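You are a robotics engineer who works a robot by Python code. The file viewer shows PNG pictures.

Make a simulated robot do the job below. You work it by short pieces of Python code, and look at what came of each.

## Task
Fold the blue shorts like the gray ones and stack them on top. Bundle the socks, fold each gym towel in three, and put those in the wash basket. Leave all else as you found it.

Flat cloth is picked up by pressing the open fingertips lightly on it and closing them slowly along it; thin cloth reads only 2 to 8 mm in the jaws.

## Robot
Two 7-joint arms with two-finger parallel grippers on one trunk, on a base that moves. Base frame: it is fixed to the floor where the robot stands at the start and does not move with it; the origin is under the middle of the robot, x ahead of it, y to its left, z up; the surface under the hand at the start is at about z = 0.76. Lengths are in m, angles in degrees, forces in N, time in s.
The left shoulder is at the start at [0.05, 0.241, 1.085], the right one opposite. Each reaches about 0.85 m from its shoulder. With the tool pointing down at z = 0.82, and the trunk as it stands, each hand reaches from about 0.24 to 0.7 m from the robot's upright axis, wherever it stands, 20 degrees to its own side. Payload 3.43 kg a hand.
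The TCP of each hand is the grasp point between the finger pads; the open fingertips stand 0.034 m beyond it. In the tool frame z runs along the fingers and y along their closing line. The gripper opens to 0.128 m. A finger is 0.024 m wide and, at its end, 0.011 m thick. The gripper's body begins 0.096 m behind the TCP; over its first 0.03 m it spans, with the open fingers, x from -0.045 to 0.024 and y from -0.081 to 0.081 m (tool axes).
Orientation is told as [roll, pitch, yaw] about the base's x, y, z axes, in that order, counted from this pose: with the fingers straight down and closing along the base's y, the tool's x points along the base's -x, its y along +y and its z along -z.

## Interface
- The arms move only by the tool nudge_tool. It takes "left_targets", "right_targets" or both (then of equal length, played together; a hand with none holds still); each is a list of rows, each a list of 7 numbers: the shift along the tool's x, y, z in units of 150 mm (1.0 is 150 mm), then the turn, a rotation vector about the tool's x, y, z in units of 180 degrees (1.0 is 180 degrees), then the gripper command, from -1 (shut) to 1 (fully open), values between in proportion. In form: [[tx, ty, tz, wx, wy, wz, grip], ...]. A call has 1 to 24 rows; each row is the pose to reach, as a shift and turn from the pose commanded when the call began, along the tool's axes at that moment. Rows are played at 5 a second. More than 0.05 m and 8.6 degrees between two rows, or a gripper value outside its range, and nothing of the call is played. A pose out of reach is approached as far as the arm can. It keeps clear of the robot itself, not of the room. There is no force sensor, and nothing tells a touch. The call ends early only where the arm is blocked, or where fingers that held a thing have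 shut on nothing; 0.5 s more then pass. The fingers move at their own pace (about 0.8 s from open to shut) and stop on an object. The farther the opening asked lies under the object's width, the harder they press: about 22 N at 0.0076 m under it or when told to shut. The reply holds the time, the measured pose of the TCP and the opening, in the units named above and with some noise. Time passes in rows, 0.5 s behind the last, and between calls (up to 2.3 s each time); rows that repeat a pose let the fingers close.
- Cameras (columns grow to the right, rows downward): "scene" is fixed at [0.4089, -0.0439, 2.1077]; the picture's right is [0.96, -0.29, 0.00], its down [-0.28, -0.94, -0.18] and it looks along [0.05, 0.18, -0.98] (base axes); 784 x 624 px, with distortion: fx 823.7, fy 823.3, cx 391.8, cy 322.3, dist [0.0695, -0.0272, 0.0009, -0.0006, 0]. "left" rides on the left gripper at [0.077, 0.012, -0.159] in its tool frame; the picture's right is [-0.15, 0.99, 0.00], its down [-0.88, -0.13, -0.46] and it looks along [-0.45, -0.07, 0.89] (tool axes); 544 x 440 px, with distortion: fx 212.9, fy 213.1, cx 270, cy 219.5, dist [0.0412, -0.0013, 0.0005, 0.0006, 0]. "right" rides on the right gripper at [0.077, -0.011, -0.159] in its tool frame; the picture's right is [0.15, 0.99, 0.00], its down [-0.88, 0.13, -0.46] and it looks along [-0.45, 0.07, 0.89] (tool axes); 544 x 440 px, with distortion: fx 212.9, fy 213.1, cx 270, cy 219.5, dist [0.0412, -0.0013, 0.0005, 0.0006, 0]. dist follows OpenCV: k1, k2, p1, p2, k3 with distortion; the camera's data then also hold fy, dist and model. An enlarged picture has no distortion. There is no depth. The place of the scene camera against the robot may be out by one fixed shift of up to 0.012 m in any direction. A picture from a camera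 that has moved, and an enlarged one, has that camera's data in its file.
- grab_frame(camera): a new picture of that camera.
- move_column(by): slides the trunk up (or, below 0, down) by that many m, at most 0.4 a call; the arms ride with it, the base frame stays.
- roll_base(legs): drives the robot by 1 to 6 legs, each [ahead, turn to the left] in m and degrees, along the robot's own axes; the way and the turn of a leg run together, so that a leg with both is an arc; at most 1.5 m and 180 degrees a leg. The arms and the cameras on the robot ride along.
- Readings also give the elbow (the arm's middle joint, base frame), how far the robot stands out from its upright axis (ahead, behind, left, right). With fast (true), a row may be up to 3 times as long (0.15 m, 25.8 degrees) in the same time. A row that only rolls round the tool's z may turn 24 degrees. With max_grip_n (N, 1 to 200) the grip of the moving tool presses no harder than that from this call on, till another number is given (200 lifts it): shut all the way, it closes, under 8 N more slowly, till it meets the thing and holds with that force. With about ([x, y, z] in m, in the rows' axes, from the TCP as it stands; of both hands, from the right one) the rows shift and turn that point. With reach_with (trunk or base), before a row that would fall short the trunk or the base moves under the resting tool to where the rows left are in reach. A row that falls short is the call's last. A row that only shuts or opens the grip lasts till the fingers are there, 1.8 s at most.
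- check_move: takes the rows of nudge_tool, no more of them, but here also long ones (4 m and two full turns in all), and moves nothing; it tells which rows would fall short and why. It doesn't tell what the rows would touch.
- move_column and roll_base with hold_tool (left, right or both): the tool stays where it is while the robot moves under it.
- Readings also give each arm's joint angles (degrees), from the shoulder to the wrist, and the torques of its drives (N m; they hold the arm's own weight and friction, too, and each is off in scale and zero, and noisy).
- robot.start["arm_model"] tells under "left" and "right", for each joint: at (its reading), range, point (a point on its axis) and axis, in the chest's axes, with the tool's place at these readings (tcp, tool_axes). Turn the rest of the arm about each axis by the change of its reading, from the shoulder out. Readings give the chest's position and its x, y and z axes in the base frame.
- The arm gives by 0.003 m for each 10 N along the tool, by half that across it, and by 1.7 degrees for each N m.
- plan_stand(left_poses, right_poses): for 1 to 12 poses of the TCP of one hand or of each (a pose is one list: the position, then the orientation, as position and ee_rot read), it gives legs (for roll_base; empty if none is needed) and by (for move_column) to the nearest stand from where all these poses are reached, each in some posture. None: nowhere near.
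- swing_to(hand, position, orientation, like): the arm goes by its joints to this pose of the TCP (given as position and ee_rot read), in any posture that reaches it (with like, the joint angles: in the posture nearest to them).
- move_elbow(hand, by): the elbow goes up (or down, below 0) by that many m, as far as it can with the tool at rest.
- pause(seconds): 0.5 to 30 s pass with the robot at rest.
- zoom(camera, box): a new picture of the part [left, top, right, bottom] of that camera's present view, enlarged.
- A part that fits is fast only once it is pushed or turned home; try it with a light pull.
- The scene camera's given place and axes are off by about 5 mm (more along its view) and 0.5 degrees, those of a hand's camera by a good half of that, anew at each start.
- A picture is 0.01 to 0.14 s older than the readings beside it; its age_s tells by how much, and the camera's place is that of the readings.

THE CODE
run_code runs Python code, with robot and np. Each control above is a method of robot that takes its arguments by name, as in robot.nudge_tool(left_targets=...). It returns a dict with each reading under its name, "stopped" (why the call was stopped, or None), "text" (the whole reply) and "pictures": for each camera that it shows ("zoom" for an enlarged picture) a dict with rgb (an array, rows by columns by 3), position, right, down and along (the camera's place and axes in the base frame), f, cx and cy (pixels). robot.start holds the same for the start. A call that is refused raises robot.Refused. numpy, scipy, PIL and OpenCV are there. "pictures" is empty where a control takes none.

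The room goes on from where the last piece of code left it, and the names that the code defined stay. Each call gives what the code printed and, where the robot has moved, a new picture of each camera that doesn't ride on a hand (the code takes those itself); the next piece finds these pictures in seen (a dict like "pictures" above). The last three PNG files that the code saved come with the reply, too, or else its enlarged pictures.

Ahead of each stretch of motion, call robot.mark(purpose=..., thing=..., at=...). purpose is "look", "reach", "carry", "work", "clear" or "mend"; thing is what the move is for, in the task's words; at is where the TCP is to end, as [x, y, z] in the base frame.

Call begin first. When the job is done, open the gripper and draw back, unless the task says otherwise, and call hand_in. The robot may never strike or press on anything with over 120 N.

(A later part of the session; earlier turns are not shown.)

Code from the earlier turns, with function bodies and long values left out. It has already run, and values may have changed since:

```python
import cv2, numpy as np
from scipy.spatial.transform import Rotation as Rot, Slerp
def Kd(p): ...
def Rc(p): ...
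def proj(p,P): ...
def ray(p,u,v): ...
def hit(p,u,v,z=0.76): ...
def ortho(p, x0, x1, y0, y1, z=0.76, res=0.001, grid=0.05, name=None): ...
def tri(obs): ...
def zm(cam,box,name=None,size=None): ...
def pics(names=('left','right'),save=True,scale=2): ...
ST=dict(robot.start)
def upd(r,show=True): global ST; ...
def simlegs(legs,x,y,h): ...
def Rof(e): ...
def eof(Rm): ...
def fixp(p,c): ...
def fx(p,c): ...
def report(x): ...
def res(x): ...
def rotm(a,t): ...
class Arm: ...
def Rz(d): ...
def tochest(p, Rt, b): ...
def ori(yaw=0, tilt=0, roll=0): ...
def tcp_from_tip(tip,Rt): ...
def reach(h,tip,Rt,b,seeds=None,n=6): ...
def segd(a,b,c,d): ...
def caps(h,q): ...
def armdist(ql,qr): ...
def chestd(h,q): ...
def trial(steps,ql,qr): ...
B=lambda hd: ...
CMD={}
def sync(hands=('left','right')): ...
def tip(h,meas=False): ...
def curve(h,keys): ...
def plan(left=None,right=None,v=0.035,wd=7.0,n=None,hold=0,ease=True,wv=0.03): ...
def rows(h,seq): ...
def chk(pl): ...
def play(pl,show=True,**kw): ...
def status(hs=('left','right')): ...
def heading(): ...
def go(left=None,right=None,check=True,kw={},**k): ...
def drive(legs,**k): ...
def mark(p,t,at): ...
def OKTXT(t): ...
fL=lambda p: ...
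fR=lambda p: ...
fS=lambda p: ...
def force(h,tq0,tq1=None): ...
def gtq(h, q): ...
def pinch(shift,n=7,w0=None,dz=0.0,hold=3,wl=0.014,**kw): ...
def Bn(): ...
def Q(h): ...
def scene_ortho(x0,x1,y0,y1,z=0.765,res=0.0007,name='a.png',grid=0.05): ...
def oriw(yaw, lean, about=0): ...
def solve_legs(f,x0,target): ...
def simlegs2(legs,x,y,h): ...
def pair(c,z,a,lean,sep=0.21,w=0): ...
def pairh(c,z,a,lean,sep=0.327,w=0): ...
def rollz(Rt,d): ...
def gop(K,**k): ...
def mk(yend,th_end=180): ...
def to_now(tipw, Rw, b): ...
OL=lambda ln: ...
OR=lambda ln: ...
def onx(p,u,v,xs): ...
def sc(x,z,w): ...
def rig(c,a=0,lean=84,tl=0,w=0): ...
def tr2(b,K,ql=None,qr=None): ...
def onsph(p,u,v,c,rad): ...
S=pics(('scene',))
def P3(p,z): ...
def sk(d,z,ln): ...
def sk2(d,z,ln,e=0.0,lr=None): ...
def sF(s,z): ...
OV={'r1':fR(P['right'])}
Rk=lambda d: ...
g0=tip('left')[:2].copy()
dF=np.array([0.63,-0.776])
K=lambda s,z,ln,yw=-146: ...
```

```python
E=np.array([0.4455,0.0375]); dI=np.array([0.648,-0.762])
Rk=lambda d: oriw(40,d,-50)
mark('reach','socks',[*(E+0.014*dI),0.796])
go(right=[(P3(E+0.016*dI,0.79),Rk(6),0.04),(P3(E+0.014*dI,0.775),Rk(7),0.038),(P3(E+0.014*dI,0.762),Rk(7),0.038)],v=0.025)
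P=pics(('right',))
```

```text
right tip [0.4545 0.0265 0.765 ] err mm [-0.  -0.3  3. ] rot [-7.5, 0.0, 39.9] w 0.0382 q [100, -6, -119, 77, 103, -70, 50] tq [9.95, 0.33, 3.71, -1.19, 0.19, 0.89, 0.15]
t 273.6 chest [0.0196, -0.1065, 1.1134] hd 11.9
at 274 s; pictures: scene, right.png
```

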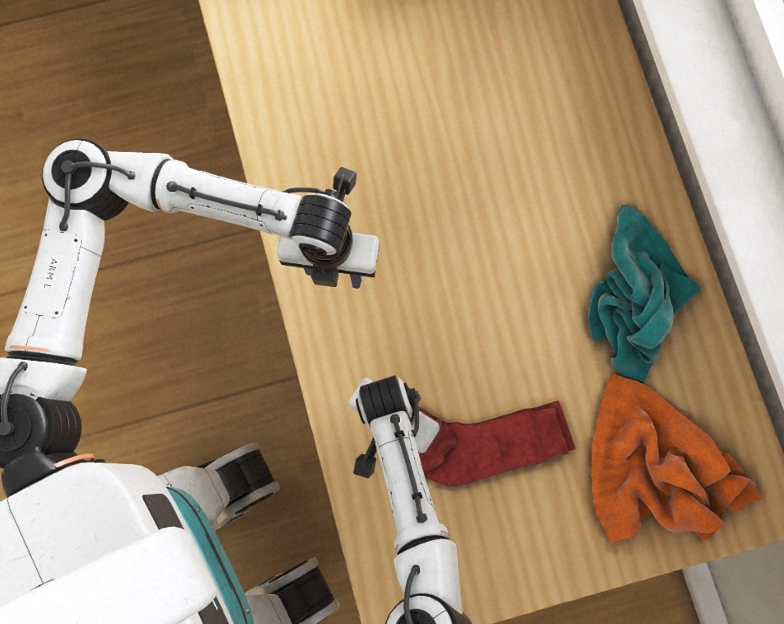

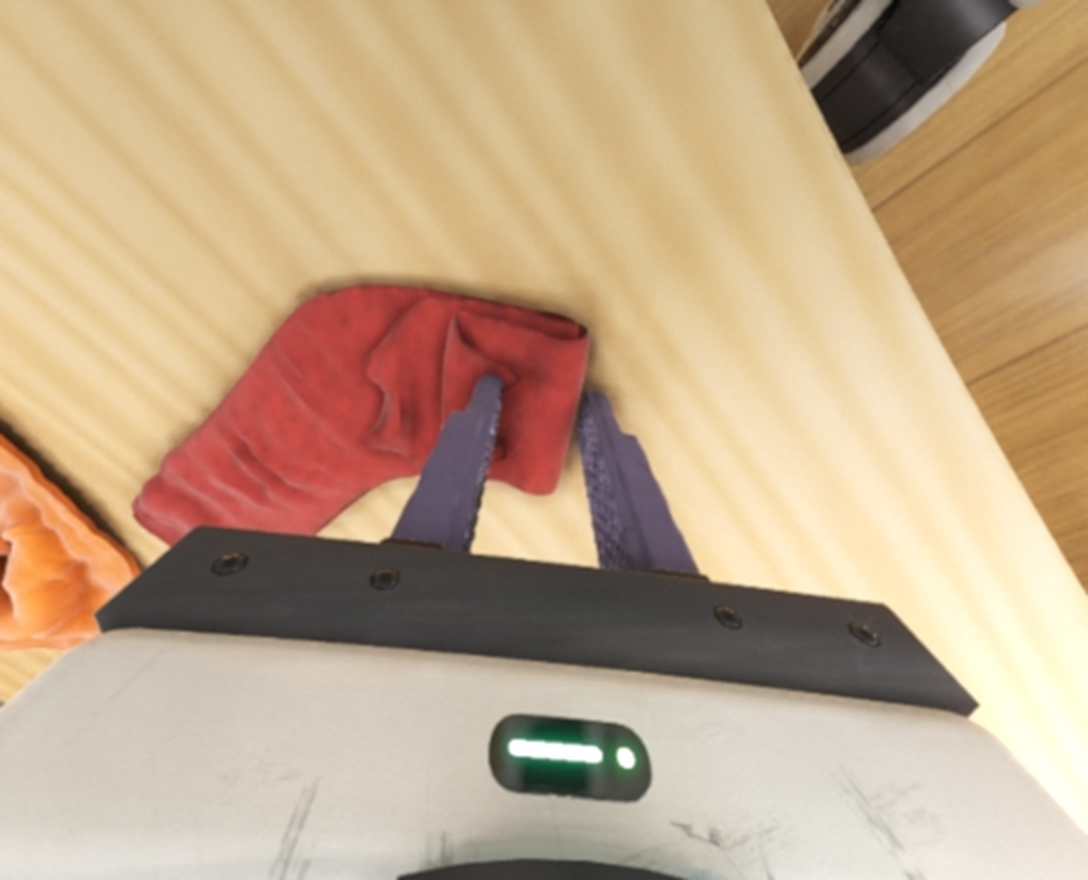

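```python
def pinch2(spec,n=6,hold=3,wl=0.016,**kw):
    # spec: hand -> (end tip, end R); the opening runs down to wl, then shut
    pl={}
    for h,(t1,R1) in spec.items():
        p,R0,w=CMD[h]; t0=tip(h); t1=np.array(t1,float); sl=Slerp([0,1],Rot.from_matrix(np.array([R0,R1]))); seq=[]
        for i in range(1,n+1):
            wi=w+(wl-w)*i/n; f=(w-wi)/(w-0.008); Rt=sl(f*f).as_matrix(); seq.append((t0+(t1-t0)*f-0.034*Rt[:,2],Rt,wi))
        seq+=[(t1-0.034*R1[:,2],R1,0.0)]*hold; pl[h]=seq
    return play(pl,**kw)
pinch2({'right':(P3(E+0.029*dI,0.7635),Rk(12))},n=6,max_grip_n=18)
P=pics(('right',))
```

```text
right tip [0.464  0.0169 0.7664] err mm [-0.3  1.5  2.9] rot [-12.2, -0.3, 40.1] w 0.0069 q [101, -8, -120, 76, 102, -72, 52] tq [10.17, 1.65, 2.01, -0.42, -0.04, -0.29, 0.1]
t 275.8 chest [0.0196, -0.1063, 1.1132] hd 11.9
at 276 s; pictures: scene, right.png
```

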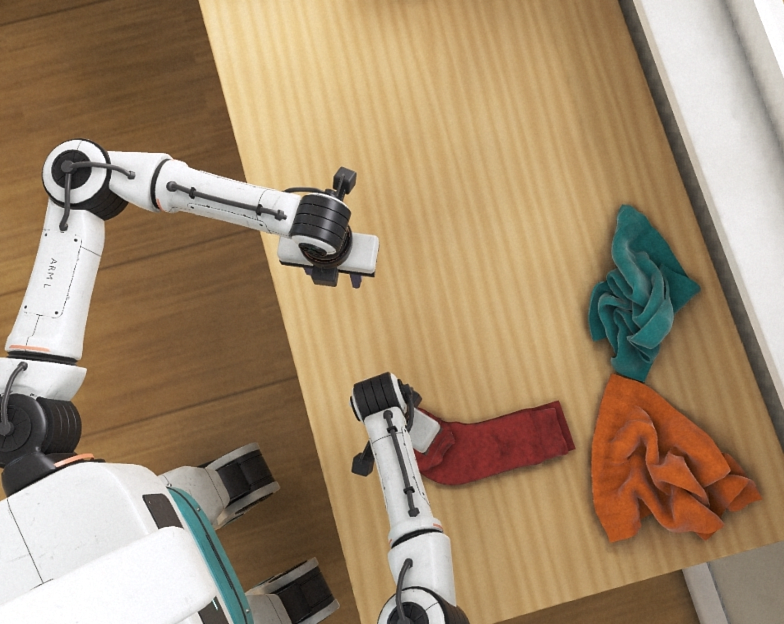

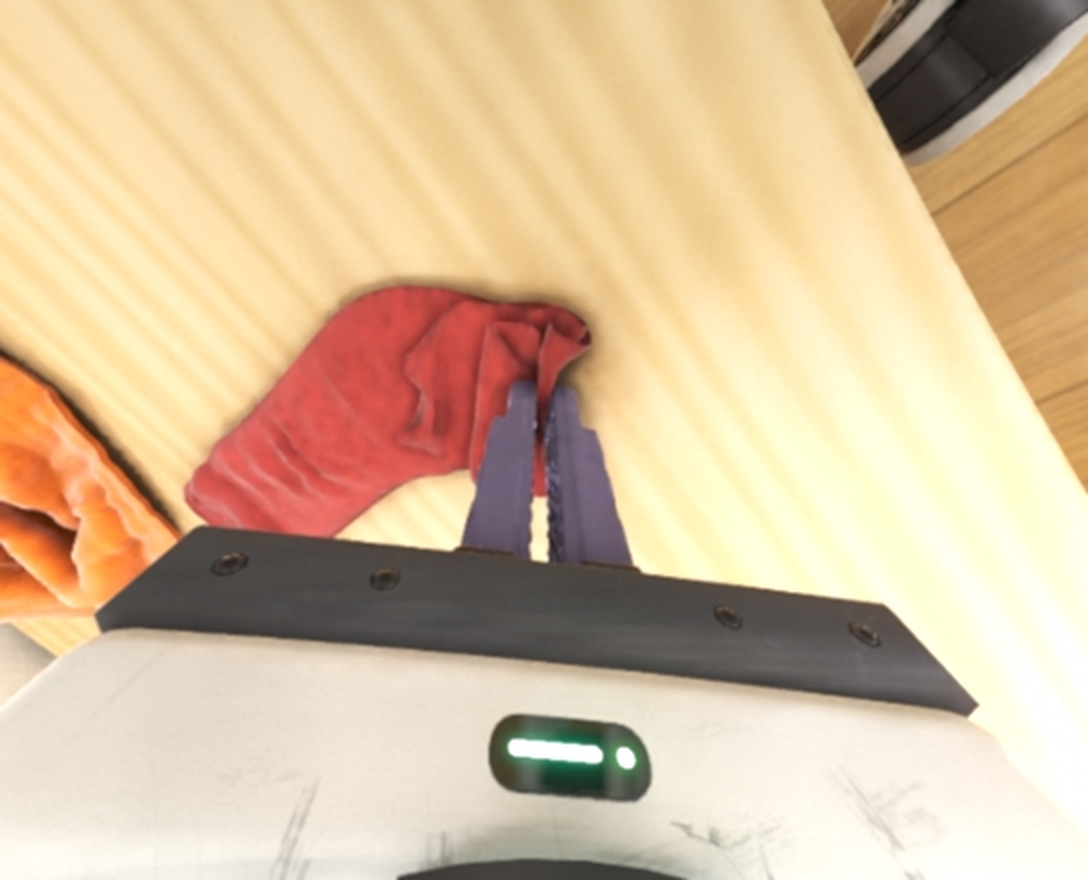

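```python
G=tip('right')[:2].copy(); G1=np.array([0.574,-0.041])
mark('work','socks',[*G1,0.815])
K=lambda f,z,yw,t,ro: (P3(G+f*(G1-G),z),ori(yw,t,ro),0)
go(right=[K(0.06,0.80,44,1,-8),K(0.36,0.842,60,5,3),K(0.75,0.83,80,9,12),K(1,0.784,90,11,17)],v=0.02)
P=pics(('right',))
```

```text
right tip [ 0.5736 -0.0411  0.7822] err mm [-0.4 -0.1 -1.8] rot [17.4, -10.6, 86.8] w 0.0061 q [86, 6, -101, 39, 117, -84, -47] tq [17.62, -0.61, 3.63, -0.61, 0.08, -0.32, 0.05]
t 279.4 chest [0.0202, -0.1062, 1.1128] hd 11.9
at 279 s; pictures: scene, right.png
```

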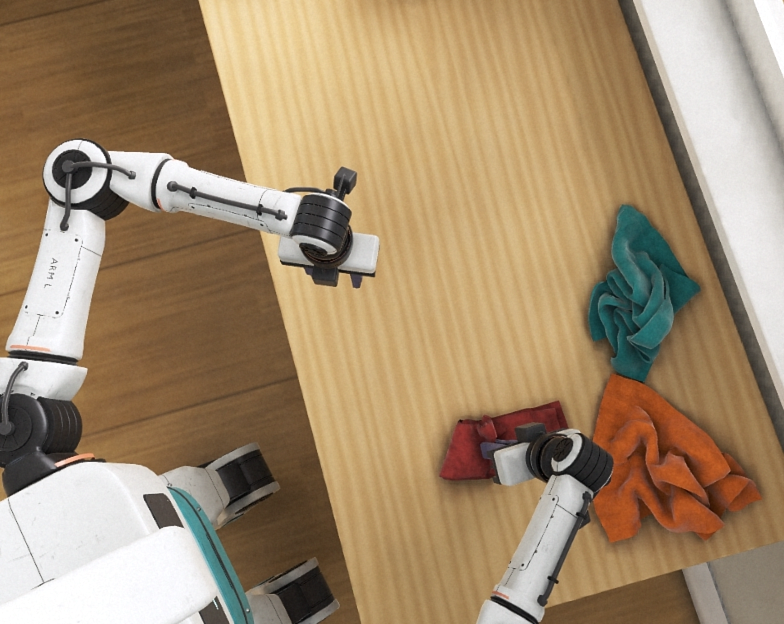

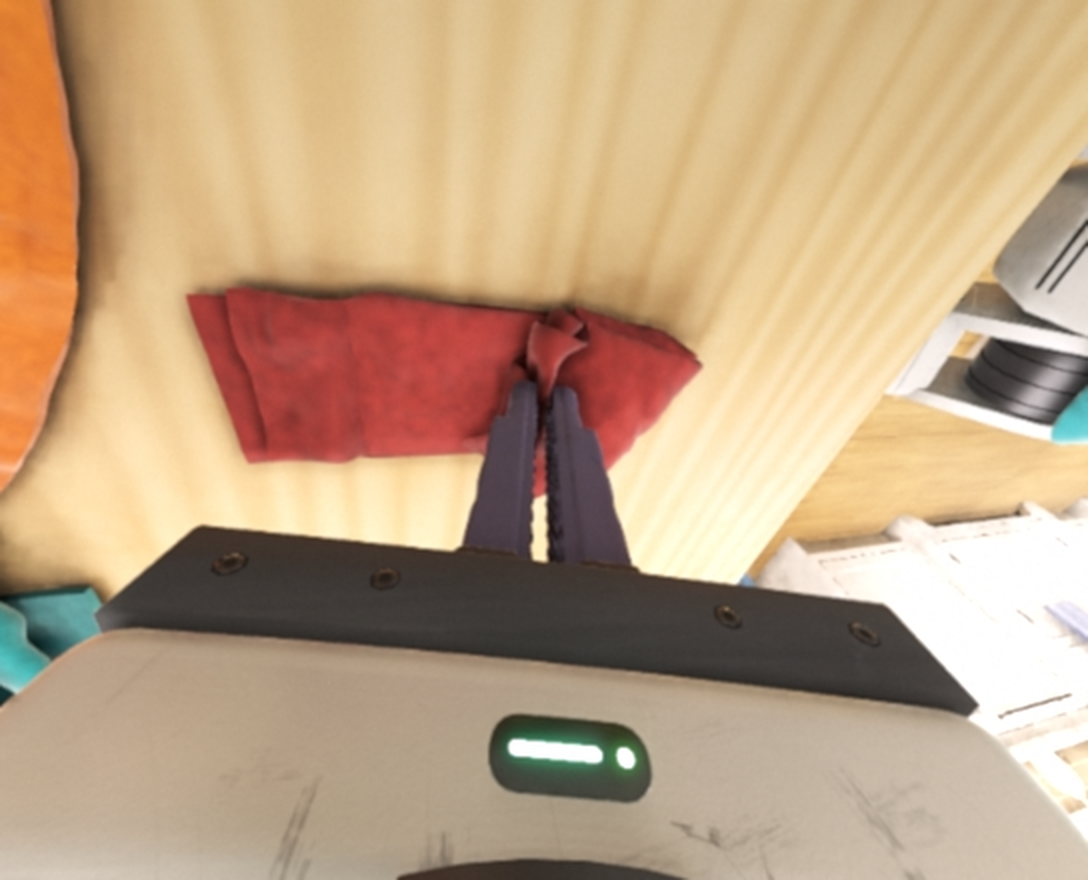

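```python
Sx=fS(seen['scene']); b=Bn()
for z in (0.2,0.3,0.4,0.5):
    o=[]
    for uv in [(257,444),(280,487),(316,558),(339,603)]:
        p=hit(Sx,*uv,z); o.append((Rz(-b[2])@(p-[b[0],b[1],0]))[:2].round(3).tolist())
    print(z,o, hit(Sx,339,603,z).round(3))
r1=OV['r1']
print('leg foot',hit(r1,363,72,0).round(3),hit(r1,360,82,0).round(3),'wheel',hit(r1,447,57,0.1).round(3))
print([k for k in ST.keys()])
print(robot.start['text'][-1500:])
```

```text
0.2 [[0.163, 0.198], [0.166, 0.087], [0.166, -0.089], [0.166, -0.198]] [ 0.224 -0.265  0.2  ]
0.3 [[0.175, 0.187], [0.178, 0.081], [0.178, -0.086], [0.178, -0.188]] [ 0.233 -0.254  0.3  ]
0.4 [[0.187, 0.175], [0.189, 0.076], [0.19, -0.082], [0.19, -0.179]] [ 0.243 -0.242  0.4  ]
0.5 [[0.199, 0.164], [0.201, 0.07], [0.201, -0.078], [0.202, -0.169]] [ 0.253 -0.23   0.5  ]
leg foot [ 0.358 -0.268  0.   ] [ 0.362 -0.236  0.   ] wheel [ 0.13  -0.301  0.1  ]
['stopped', 'text', 'clock', 'left_position', 'left_ee_rot', 'left_grip_width', 'left_joint angles', 'left_joint torques', 'left_elbow', 'right_position', 'right_ee_rot', 'right_grip_width', 'right_joint angles', 'right_joint torques', 'right_elbow', 'trunk travel left (down, up)', 'robot x, y, heading', 'stands out', 'chest position', 'chest axes', 'pictures', 'arm_model', "right joints allow a turn about the tool's z of", "left joints allow a turn about the tool's z of"]
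clock: 0.0
left_position: [0.4024, 0.4283, 0.9912]
left_ee_rot: [0.0, 0.0, 0.1]
left_grip_width: 0.1279
left_joint angles: [-19.7, 115.8, 27.3, 99.8, 114.8, -90.9, 20.5]
left_joint torques: [8.16, 9.06, 4.95, -2.59, 0.05, 0.11, 0.01]
left_elbow: [0.115, 0.516, 1.214]
right_position: [0.3712, 0.0322, 0.9425]
right_ee_rot: [0.0, 0.0, 0.0]
right_grip_width: 0.1279
right_joint angles: [99.8, 8.2, -83.3, 97.6, 100.8, -96.6, 90.6]
right_joint torques: [12.94, 1.48, 6.88, -0.5, 0.0, -0.08, 0.04]
right_elbow: [0.355, -0.266, 1.14]
trunk travel left (down, up): [-0.256, 0.145]
robot x, y, heading: [-0.0042, -0.002, -0.0]
stands out: [0.45, 0.28, 0.58, 0.32]
chest position: [0.0, -0.0, 1.085]
chest axes: [[1.0, 0.0, 0.0], [0.0, 1.0, 0.0], [0.0, 0.0, 1.0]]
at 279 s; pictures: none, as the robot has not moved
```

```python
print(reach('right',(0.6765,-0.041,0.763),ori(90,18,2.5),Bn(),seeds=[ST['right_joint angles']]),reach('right',(0.657,-0.041,0.763),ori(90,18,7),Bn(),seeds=[ST['right_joint angles']]))
mark('reach','socks',[0.6765,-0.05,0.796])
go(right=[((0.576,-0.041,0.779),ori(90,11,17),0.0),((0.587,-0.041,0.783),ori(90,12,14),0.028)],v=0.006,wv=0.01,ease=False)
go(right=[((0.61,-0.041,0.795),ori(90,14,9),0.036),((0.66,-0.041,0.80),ori(90,18,3),0.045),((0.6765,-0.041,0.785),ori(90,18,2.5),0.045)],v=0.02)
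P=pics(('right',))
```

```text
(array([  83.,   -1., -108.,   14.,  -57.,   73.,  113.]), np.float64(0.0016)) (array([  83.,   -1., -107.,   14.,  -56.,   77.,  114.]), np.float64(0.0021))
right tip [ 0.5876 -0.0415  0.7813] err mm [ 0.6 -0.5 -1.7] rot [14.5, -11.5, 87.1] w 0.0283 q [86, 7, -101, 40, 115, -82, -48] tq [17.92, -0.11, 4.49, 0.02, 0.36, -0.12, 0.09]
t 280.8 chest [0.0203, -0.1061, 1.1128] hd 11.9
right tip [ 0.6762 -0.0411  0.7825] err mm [-0.3 -0.1 -2.5] rot [2.8, -17.8, 89.2] w 0.0453 q [84, -2, -99, 13, 114, -77, -66] tq [18.72, 0.41, 2.19, -0.08, 0.26, 0.1, 0.1]
t 282.8 chest [0.0203, -0.1062, 1.1129] hd 11.9
at 283 s; pictures: scene, right.png
```

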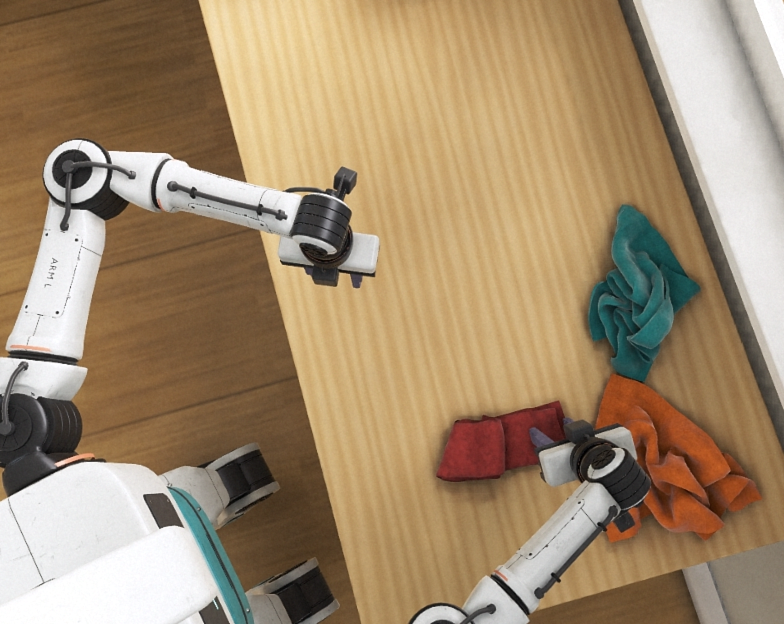

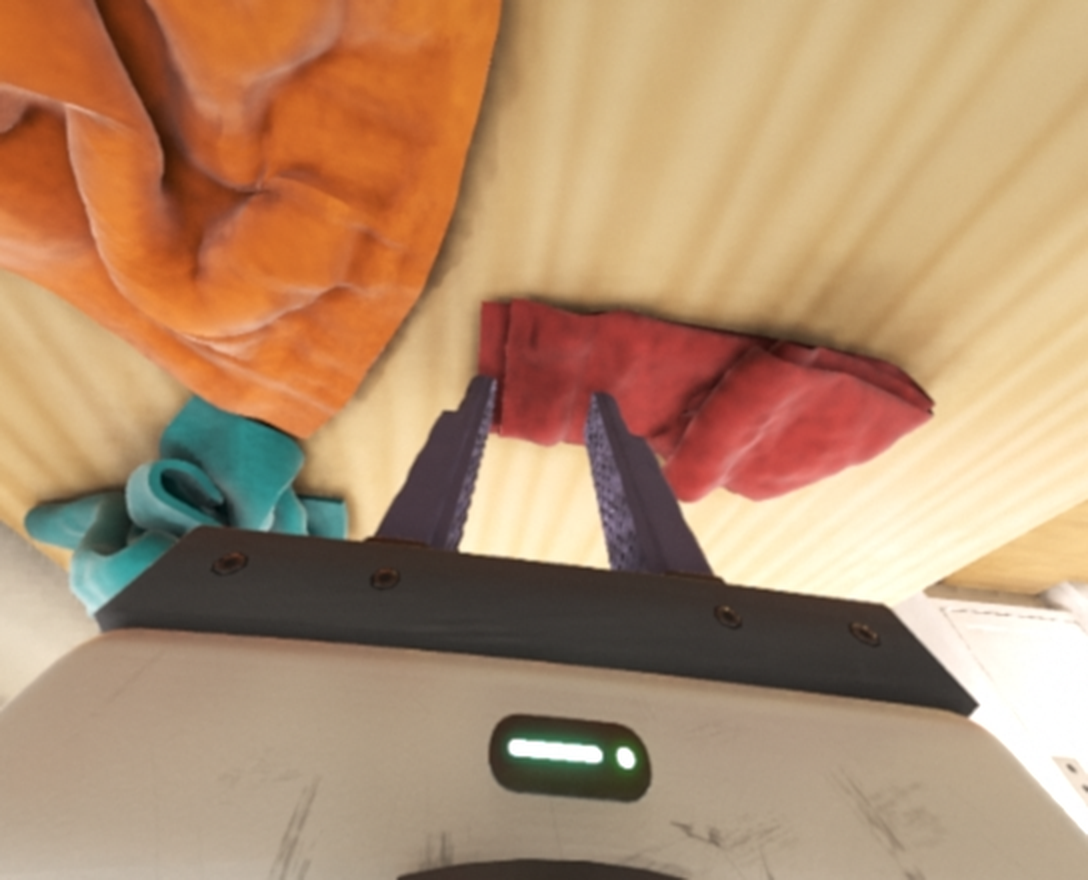

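```python
Rx=fR(P['right']); OV['r2']=Rx
print([hit(Rx,u/2,v/2,0.762).round(3) for u,v in [(482,303),(480,370),(511,301),(503,370),(498,436)]])
xo=hit(Rx,503/2,370/2,0.763)[0]; print(xo)
xc=xo+0.002-0.0225
go(right=[((xc,-0.034,0.772),ori(90,22,2.7),0.045),((xc,-0.034,0.7635),ori(90,22,2.7),0.045)],v=0.008,ease=False)
print(tip('right',True))
if tip('right',True)[2]-tip('right')[2]>0.0015:
    pinch2({'right':((xc-0.018,-0.034,0.764),ori(90,22,7))},n=6)
P=pics(('right',))
```

```text
[array([ 0.707, -0.079,  0.762]), array([ 0.707, -0.042,  0.762]), array([ 0.694, -0.082,  0.762]), array([ 0.695, -0.044,  0.762]), array([0.694, 0.003, 0.762])]
0.6950518828276506
right tip [ 0.6755 -0.0335  0.7675] err mm [1.  0.5 4. ] rot [2.5, -22.3, 89.1] w 0.0449 q [82, 2, -96, 19, 115, -72, -66] tq [13.37, 0.23, 1.85, 0.68, -0.27, 0.31, 0.16]
t 283.9 chest [0.0192, -0.1063, 1.1131] hd 11.9
[ 0.67551958 -0.03348907  0.76747281]
right tip [ 0.6596 -0.0334  0.7677] err mm [3.1 0.6 3.7] rot [6.9, -22.1, 87.3] w 0.0063 q [81, 1, -95, 16, 116, -76, -66] tq [11.55, -1.96, 1.23, 0.94, 0.01, -0.65, 0.1]
t 286.0 chest [0.0196, -0.1063, 1.1129] hd 11.9
at 286 s; pictures: scene, right.png
```

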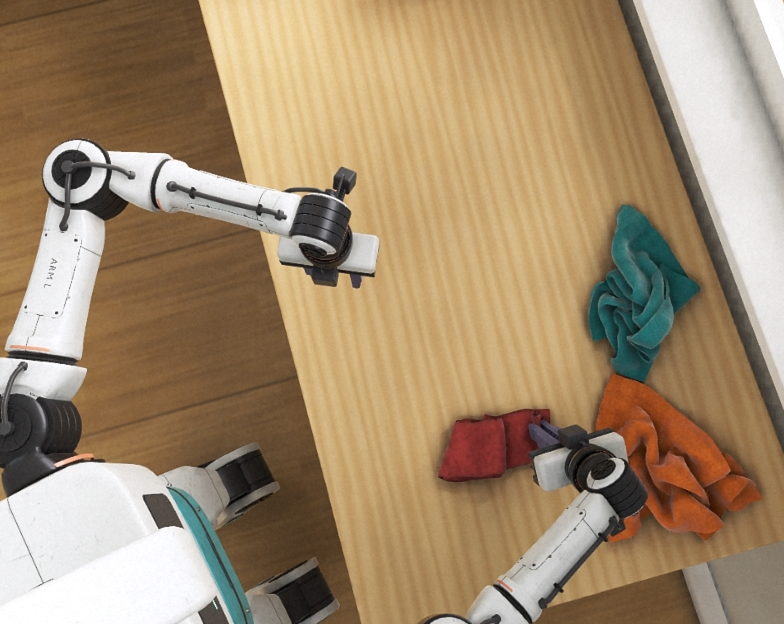

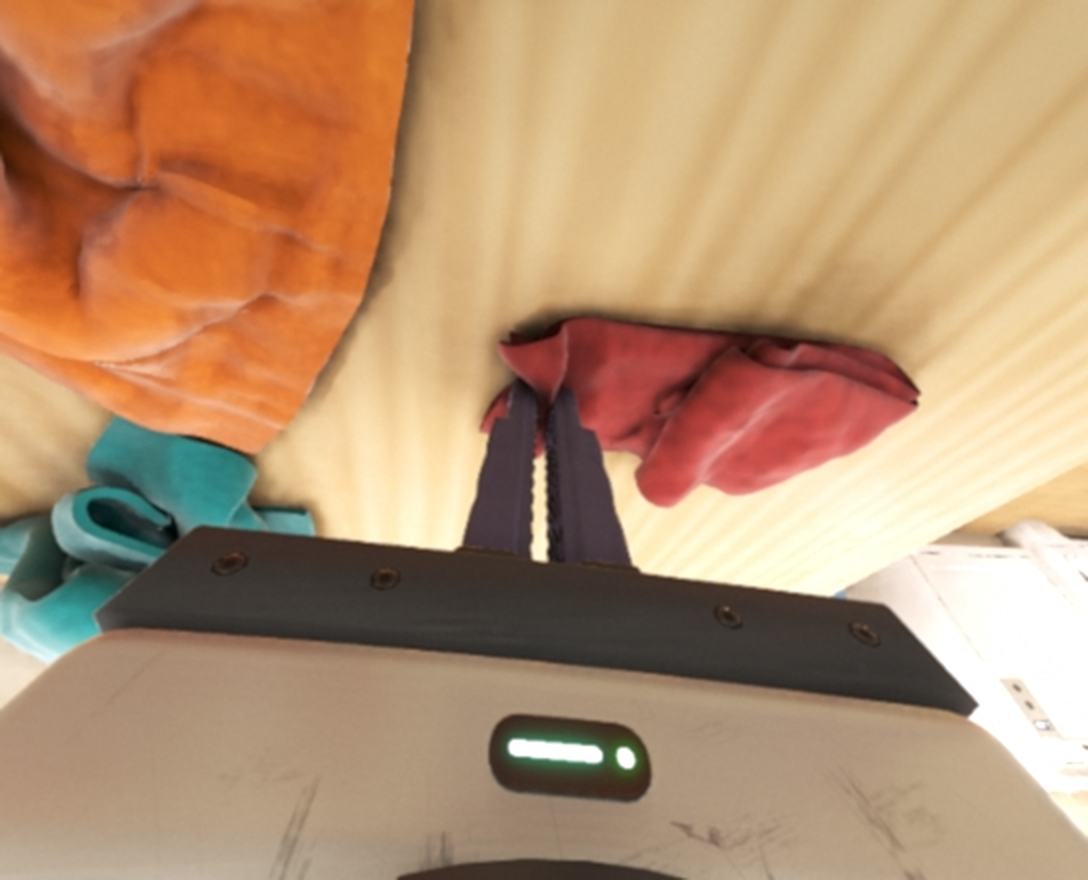

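```python
mark('work','socks',[0.535,-0.038,0.816])
go(right=[((0.652,-0.035,0.795),ori(90,19,2),0),((0.618,-0.037,0.826),ori(90,13,-12),0),((0.58,-0.038,0.818),ori(90,7,-26),0),((0.555,-0.039,0.788),ori(90,3,-36),0)],v=0.018)
P=pics(('right',))
```

```text
right tip [ 0.5553 -0.039   0.7871] err mm [ 0.3 -0.  -0.9] rot [-36.1, -2.7, 92.0] w 0.0058 q [105, 8, -126, 104, 57, -64, 31] tq [12.68, 1.0, 4.58, -1.04, -0.12, -0.41, -0.01]
t 288.5 chest [0.0202, -0.1061, 1.1132] hd 11.9
at 289 s; pictures: scene, right.png
```

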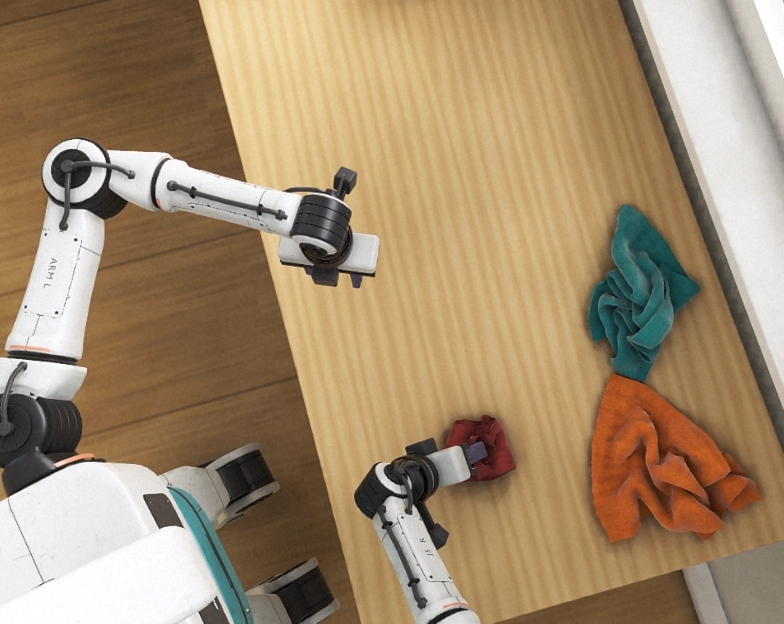

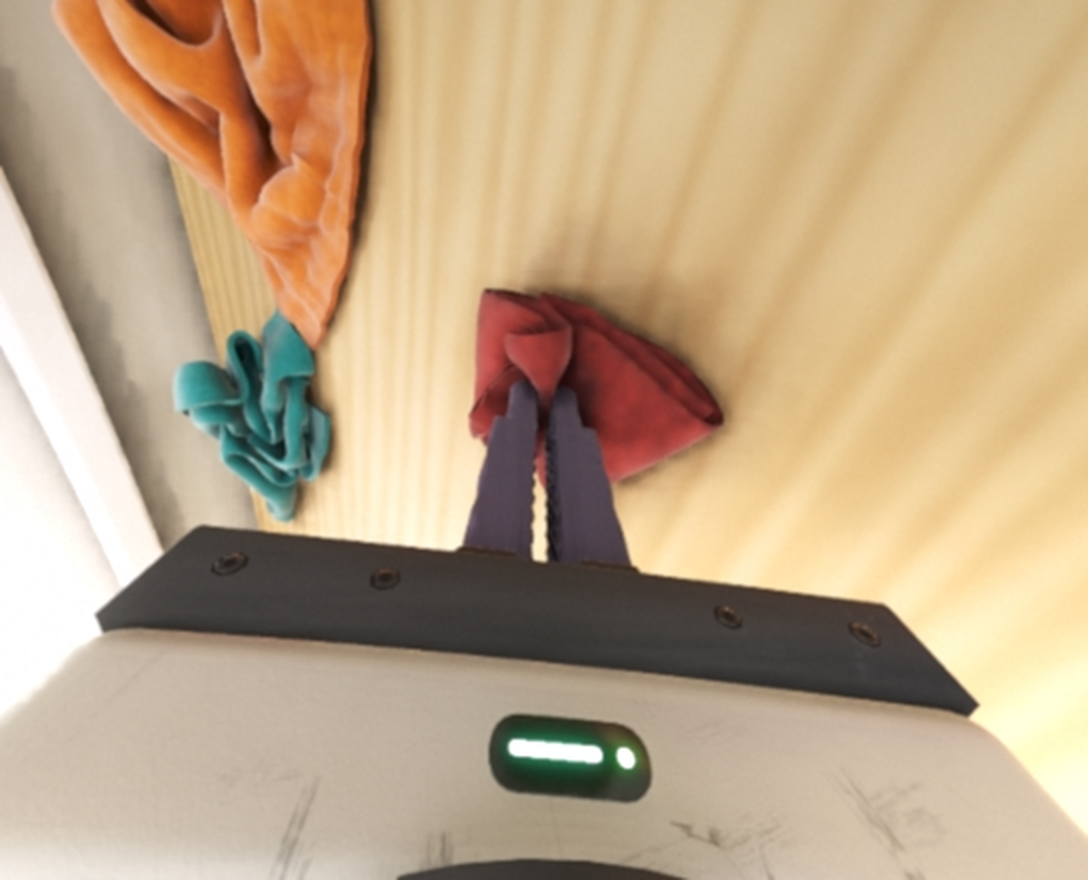

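```python
mark('clear','socks',[0.52,-0.05,0.87])
go(right=[((0.552,-0.039,0.783),ori(90,3,-38),0.0),((0.541,-0.039,0.786),ori(90,3,-34),0.020),((0.522,-0.039,0.786),ori(90,3,-26),0.022),((0.505,-0.039,0.790),ori(90,3,-22),0.022)],v=0.009,wv=0.008,ease=False)
legO=[[0.085,-15]]; b=Bn(); bO=(*simlegs2(legO,*b[:3]),b[3]); print(bO)
RA=oriw(-172,22,8); RB_=oriw(137,15,-43)
hA=(np.array([0.785,-0.005,0.85]),RA); hB=(np.array([0.715,-0.205,0.85]),RB_)
trial([(bO,hA,hB),(bO,((0.806,-0.016,0.764),RA),((0.731,-0.21,0.764),RB_))],np.array(ST['left_joint angles']),np.array(ST['right_joint angles']))
print(to_now(*hA,bO)[0],to_now(*hB,bO)[0])
```

```text
right tip [ 0.5048 -0.0388  0.7881] err mm [-0.2  0.2 -1.9] rot [-22.0, -2.7, 91.4] w 0.0211 q [106, 11, -122, 104, 75, -62, 20] tq [13.06, 0.86, 6.18, -0.34, -0.37, -0.3, 0.12]
t 291.0 chest [0.0204, -0.1061, 1.1123] hd 11.9
(np.float64(0.104907664622168), np.float64(-0.09959748959159954), np.float64(-3.099999999999998), 1.1123)
hd -3.099999999999998 L [ 0.78 -0.    0.85] [  92   17  -97   63   76  -74 -120] 0.0 R [ 0.72 -0.2   0.85] [ 100    4 -110   57   94  -80  -87] 0.0 (np.float64(-0.014), 'bar', 'bar') (np.float64(0.214), 'fore') (np.float64(0.185), 'fore') span 0.212
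hd -3.099999999999998 L [ 0.81 -0.02  0.76] [  83   10  -99   49   73  -65 -124] 0.0 R [ 0.73 -0.21  0.76] [  90    0 -113   48   91  -73  -90] 0.0 (np.float64(-0.019), 'bar', 'bar') (np.float64(0.197), 'fore') (np.float64(0.182), 'fore') span 0.208
[0.65283512 0.16129501 0.85      ] [ 0.63698412 -0.05000749  0.85      ]
at 291 s; pictures: scene
```

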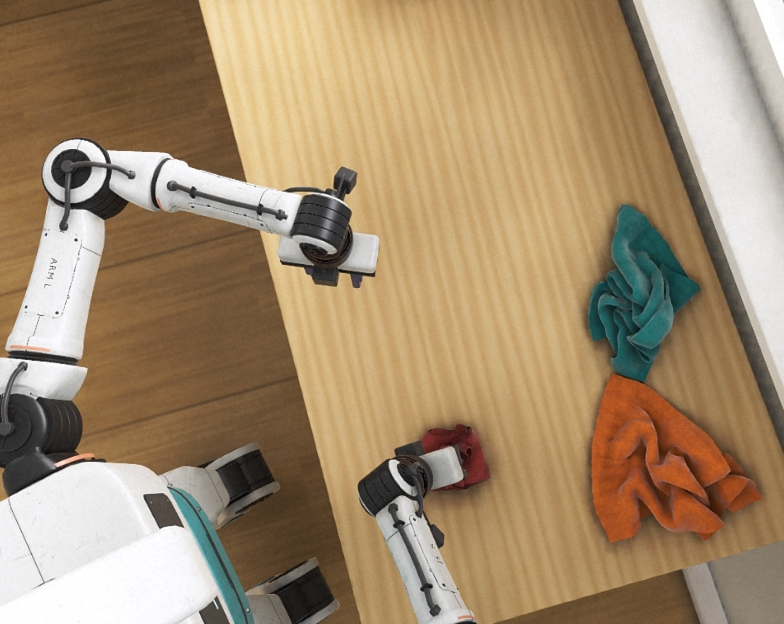

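```python
ql=np.array(ST['left_joint angles']);qr=np.array(ST['right_joint angles'])
for leg in ([[0.085,-15]],[[0.105,-12]]):
  bO=(*simlegs2(leg,*b[:3]),b[3]); print(np.round(bO,3))
  for yl,ll,yr,lr,ro in [(-172,22,137,0,3),(-172,22,120,0,4),(-165,22,115,0,4),(178,22,120,-6,4),(-172,28,125,-8,4)]:
    print(yl,ll,yr,lr,ro,end=' ')
    trial([(bO,((0.806,-0.008,0.764),ori(yl,-ll)),((0.727,-0.216,0.764),ori(yr,lr,-ro)))],np.array([83,10,-99,49,73,-65,-124.]),np.array([90,0,-113,48,91,-73,-90.]))
```

```text
[ 0.105 -0.1   -3.1    1.112]
-172 22 137 0 3 hd -3.099999999999998 L [ 0.81 -0.01  0.76] [  84   11  -99   50   73  -65 -124] 0.0 R [ 0.73 -0.22  0.76] [  87    3 -104   36  101  -76 -108] 0.0 (np.float64(0.026), 'bar', 'bar') (np.float64(0.2), 'fore') (np.float64(0.186), 'fore') span 0.222
-172 22 120 0 4 hd -3.099999999999998 L [ 0.81 -0.01  0.76] [  84   11  -99   50   73  -65 -124] 0.0 R [ 0.73 -0.22  0.76] [  87    4 -106   40  100  -74  -88] 0.0 (np.float64(0.039), 'bar', 'bar') (np.float64(0.2), 'fore') (np.float64(0.189), 'fore') span 0.222
-165 22 115 0 4 hd -3.099999999999998 L [ 0.81 -0.01  0.76] [  84    8  -99   47   72  -67 -117] 0.0 R [ 0.73 -0.22  0.76] [  88    4 -106   41  100  -74  -83] 0.0 (np.float64(0.035), 'bar', 'bar') (np.float64(0.195), 'fore') (np.float64(0.189), 'fore') span 0.222
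178 22 120 -6 4 hd -3.099999999999998 L [ 0.81 -0.01  0.76] [  83   14  -98   53   75  -62 -134] 0.0 R [ 0.73 -0.22  0.76] [  89    4 -109   45   96  -73  -81] 0.0 (np.float64(0.036), 'bar', 'bar') (np.float64(0.206), 'fore') (np.float64(0.188), 'fore') span 0.222
-172 28 125 -8 4 hd -3.099999999999998 L [ 0.81 -0.01  0.76] [  84   14 -101   60   65  -62 -114] 0.0 R [ 0.73 -0.22  0.76] [  90    4 -110   48   95  -72  -83] 0.0 (np.float64(0.018), 'bar', 'bar') (np.float64(0.207), 'fore') (np.float64(0.189), 'fore') span 0.222
[ 0.125 -0.095 -0.1    1.112]
-172 22 137 0 3 hd -0.10000000000000142 L [ 0.81 -0.01  0.76] [  84    8  -99   52   72  -66 -121] 0.0 R [ 0.73 -0.22  0.76] [  89   14 -107   55  100  -73  -98] 0.0 (np.float64(0.026), 'bar', 'bar') (np.float64(0.195), 'fore') (np.float64(0.209), 'fore') span 0.222
-172 22 120 0 4 hd -0.10000000000000142 L [ 0.81 -0.01  0.76] [  84    8  -99   52   72  -66 -121] 0.0 R [ 0.73 -0.22  0.76] [  90   15 -108   58   99  -71  -79] 0.0 (np.float64(0.039), 'bar', 'bar') (np.float64(0.195), 'fore') (np.float64(0.211), 'fore') span 0.222
-165 22 115 0 4 hd -0.10000000000000142 L [ 0.81 -0.01  0.76] [  84    6 -100   49   72  -68 -115] 0.0 R [ 0.73 -0.22  0.76] [  90   15 -108   58   99  -71  -73] 0.0 (np.float64(0.035), 'bar', 'bar') (np.float64(0.19), 'fore') (np.float64(0.21), 'fore') span 0.222
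178 22 120 -6 4 hd -0.10000000000000142 L [ 0.81 -0.01  0.76] [  83   11  -98   55   74  -63 -132] 0.0 R [ 0.73 -0.22  0.76] [  92   14 -111   61   95  -71  -72] 0.0 (np.float64(0.036), 'bar', 'bar') (np.float64(0.201), 'fore') (np.float64(0.207), 'fore') span 0.222
-172 28 125 -8 4 hd -0.10000000000000142 L [ 0.81 -0.01  0.76] [  84   11 -102   61   64  -63 -112] 0.0 R [ 0.73 -0.22  0.76] [  92   14 -112   63   93  -70  -75] 0.0 (np.float64(0.018), 'bar', 'bar') (np.float64(0.201), 'fore') (np.float64(0.207), 'fore') span 0.222
at 291 s; pictures: none, as the robot has not moved
```

```python
legO=[[0.09,-15]]; bO=(*simlegs2(legO,*b[:3]),b[3])
hA=(np.array([0.785,0.0,0.86]),ori(-172,-20)); hB=(np.array([0.715,-0.22,0.86]),ori(130,0))
mark('reach','orange gym towel',[0.727,-0.216,0.80])
l1=to_now(*hA,bO); r1_=to_now(*hB,bO)
gop([(((0.45,0.26,0.89),ori(-120,-3),0.045),((0.498,-0.042,0.83),ori(95,2,-15),0.03)),((l1[0],l1[1],0.034),(r1_[0],r1_[1],0.034))],v=0.035)
drive(legO)
P=pics()
Z=scene_ortho(0.40,1.0,-0.32,0.15,z=0.765,res=0.0007,name='a.png')
```

```text
left tip [0.6469 0.1637 0.8588] err mm [ 0.  -0.8 -1.2] rot [-0.1, 19.8, -156.9] w 0.0351 q [92, 17, -93, 62, 76, -78, -122] tq [17.7, 0.5, 4.79, -0.31, -0.4, 0.45, 0.03]
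right tip [ 0.636  -0.0662  0.858 ] err mm [-0.2 -0.  -2. ] rot [0.0, -0.1, 145.0] w 0.0333 q [98, 5, -107, 43, 108, -85, -97] tq [18.01, 1.13, 3.93, -0.81, -0.12, -0.1, 0.11]
t 293.8 chest [0.0203, -0.1062, 1.1123] hd 11.9
stopped stopped in leg 1: the robot was blocked (the scanner: something stands in the base's way); the commanded pose is now the measured one
left tip [0.7293 0.076  0.859 ] err mm [0. 0. 0.] rot [0.0, 19.9, -165.2] w 0.0351 q [92, 17, -93, 62, 76, -78, -122] tq [17.82, -0.05, 4.88, -0.4, -0.32, 0.31, 0.01]
right tip [ 0.6855 -0.1505  0.8581] err mm [0. 0. 0.] rot [0.0, 0.0, 136.6] w 0.0333 q [98, 5, -107, 43, 108, -85, -97] tq [17.61, 1.05, 4.62, -1.4, 0.03, -0.09, 0.06]
t 297.5 chest [0.0701, -0.0997, 1.1124] hd 3.5
at 297 s; pictures: scene, left.png, right.png, a.png
```

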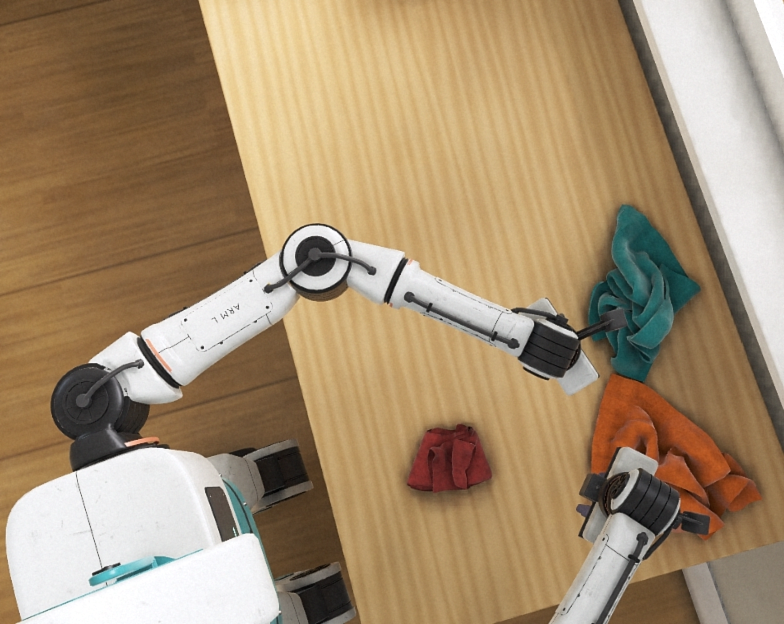

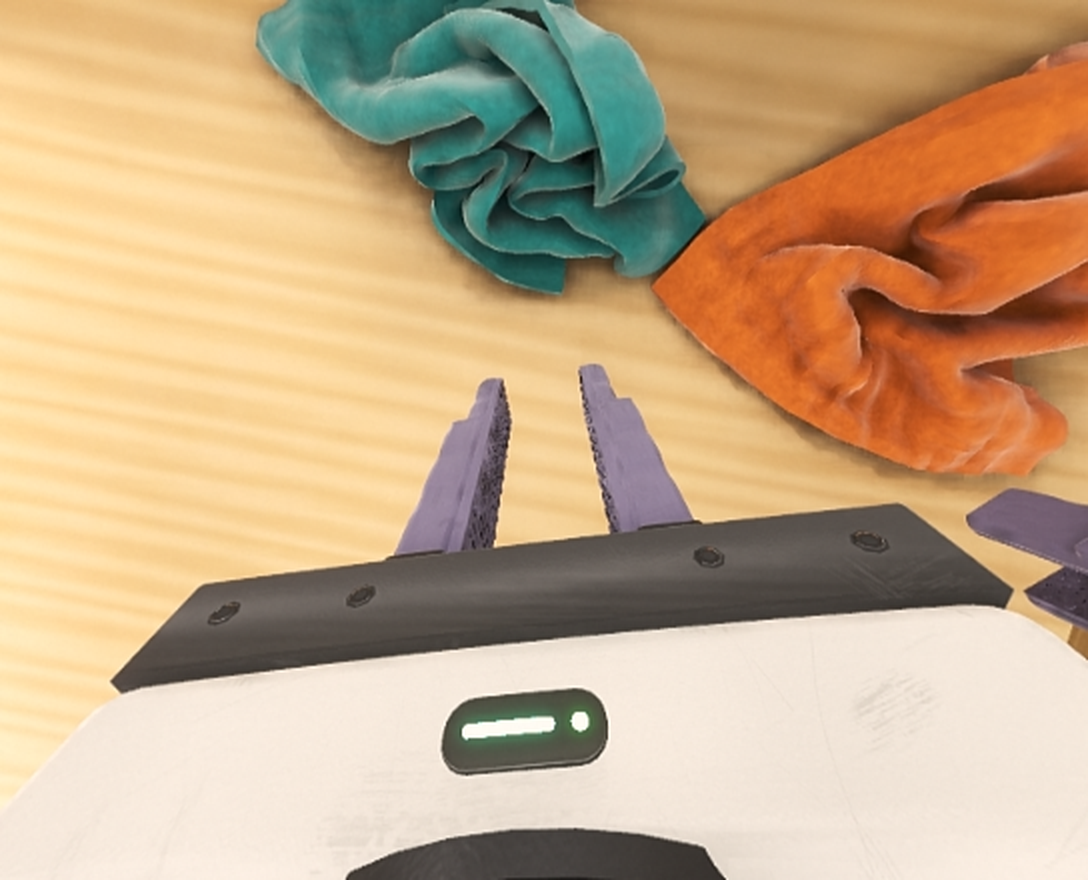

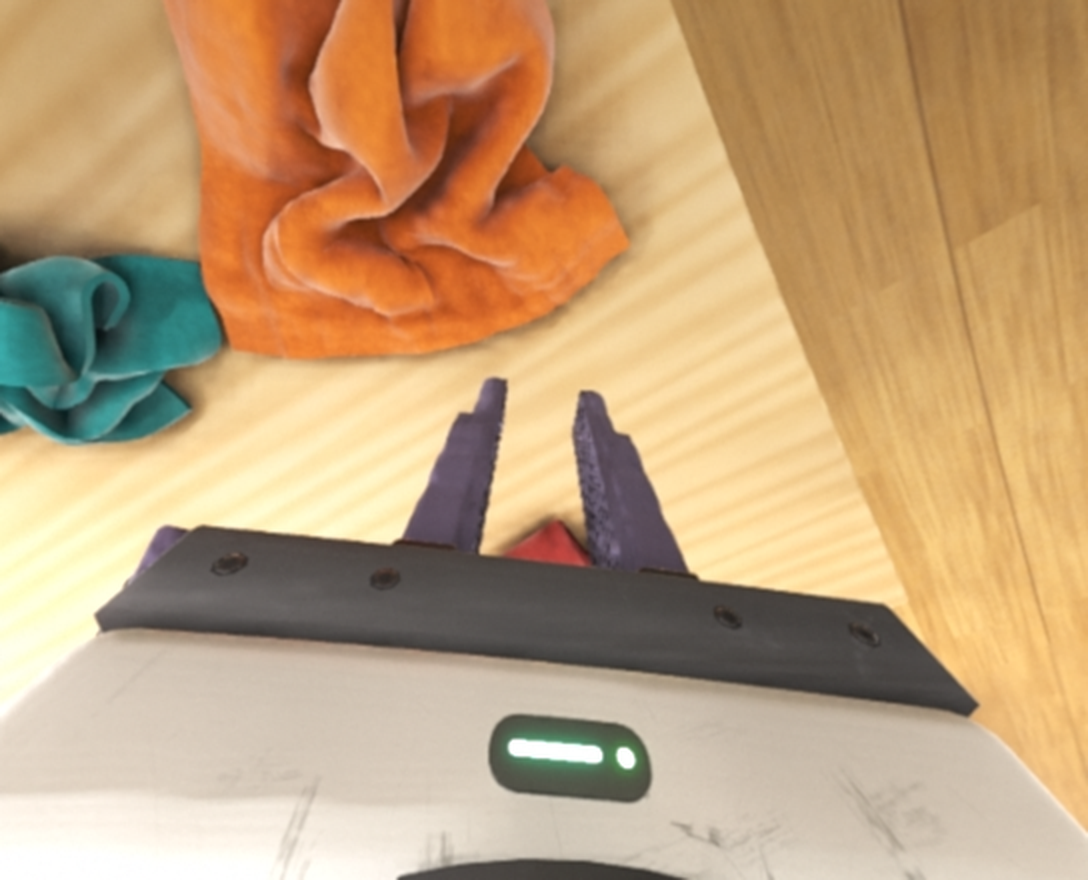

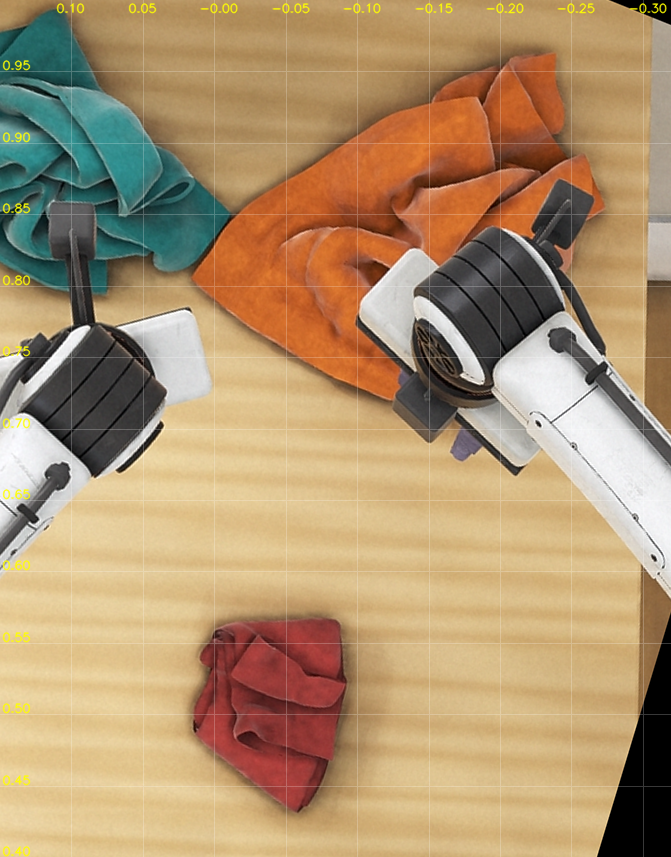

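```python
Lx=fL(P['left']);Rx=fR(P['right']);Sx=fS(seen['scene']); OV['l3']=Lx; OV['r3']=Rx
S0=fS(S['scene'])
print('A',tri([(Lx,652/2,287/2),(Rx,227/2,349/2)])); print('B',tri([(Rx,629/2,246/2),(OV['r1'],480/2,336/2)]))
ortho(Lx,0.68,1.0,-0.15,0.30,z=0.766,res=0.0005,name='a.png'); ortho(Rx,0.65,0.9,-0.30,0.05,z=0.764,res=0.0005,name='b.png')
b=Bn()
for bb in (b,(b[0],b[1],-2,b[3])):
  for yl,ll,yr,lr,ro in [(-172,33,125,-8,4),(180,36,120,-6,4),(178,28,120,-14,4)]:
    print(yl,ll,yr,lr,ro,end=' ')
    trial([(bb,((0.812,-0.012,0.767),ori(yl,-ll)),((0.727,-0.216,0.764),ori(yr,lr,-ro)))],np.array([83,10,-99,49,73,-65,-124.]),np.array([90,0,-113,48,91,-73,-90.]))
```

```text
A (array([0.80441705, 0.01636723, 0.76877902]), [array([ 0. , -0.3]), array([0.3, 0.2])])
B (array([ 0.70835184, -0.23070055,  0.77049641]), [array([ 0., -0.]), array([0., 0.])])
-172 33 125 -8 4 hd 3.5 L [ 0.81 -0.01  0.77] [  81   -6 -101   30   68  -54 -128] 0.0 R [ 0.73 -0.22  0.76] [  89   10 -110   45   96  -72  -86] 0.0 (np.float64(0.015), 'bar', 'bar') (np.float64(0.168), 'fore') (np.float64(0.2), 'fore') span 0.221
180 36 120 -6 4 hd 3.5 L [ 0.81 -0.01  0.77] [  81    1 -102   42   64  -49 -128] 0.0 R [ 0.73 -0.22  0.76] [  89    9 -109   42   97  -73  -83] 0.0 (np.float64(0.04), 'bar', 'bar') (np.float64(0.18), 'fore') (np.float64(0.199), 'fore') span 0.221
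178 28 120 -14 4 hd 3.5 L [ 0.81 -0.01  0.77] [  80   -9  -94   18   77  -54 -153] 0.0 R [ 0.73 -0.22  0.76] [  90    7 -114   47   92  -73  -75] 0.0 (np.float64(0.015), 'bar', 'bar') (np.float64(0.163), 'fore') (np.float64(0.196), 'fore') span 0.221
-172 33 125 -8 4 hd -2 L [ 0.81 -0.01  0.77] [  82    7 -102   46   64  -56 -118] 0.0 R [ 0.73 -0.22  0.76] [  86   -3 -108   27   96  -74  -95] 0.0 (np.float64(0.015), 'bar', 'bar') (np.float64(0.191), 'fore') (np.float64(0.176), 'fore') span 0.221
180 36 120 -6 4 hd -2 L [ 0.81 -0.01  0.77] [  82   12 -102   54   60  -51 -120] 0.0 R [ 0.73 -0.22  0.76] [  85   -6 -107   21   98  -75  -95] 0.0 (np.float64(0.04), 'bar', 'bar') (np.float64(0.202), 'fore') (np.float64(0.171), 'fore') span 0.221
178 28 120 -14 4 hd -2 L [ 0.81 -0.01  0.77] [  82    7  -98   41   73  -56 -139] 0.0 R [ 0.73 -0.22  0.76] [  87   -5 -112   30   93  -74  -84] 0.0 (np.float64(0.015), 'bar', 'bar') (np.float64(0.192), 'fore') (np.float64(0.173), 'fore') span 0.221
at 297 s; pictures: a.png, b.png
```

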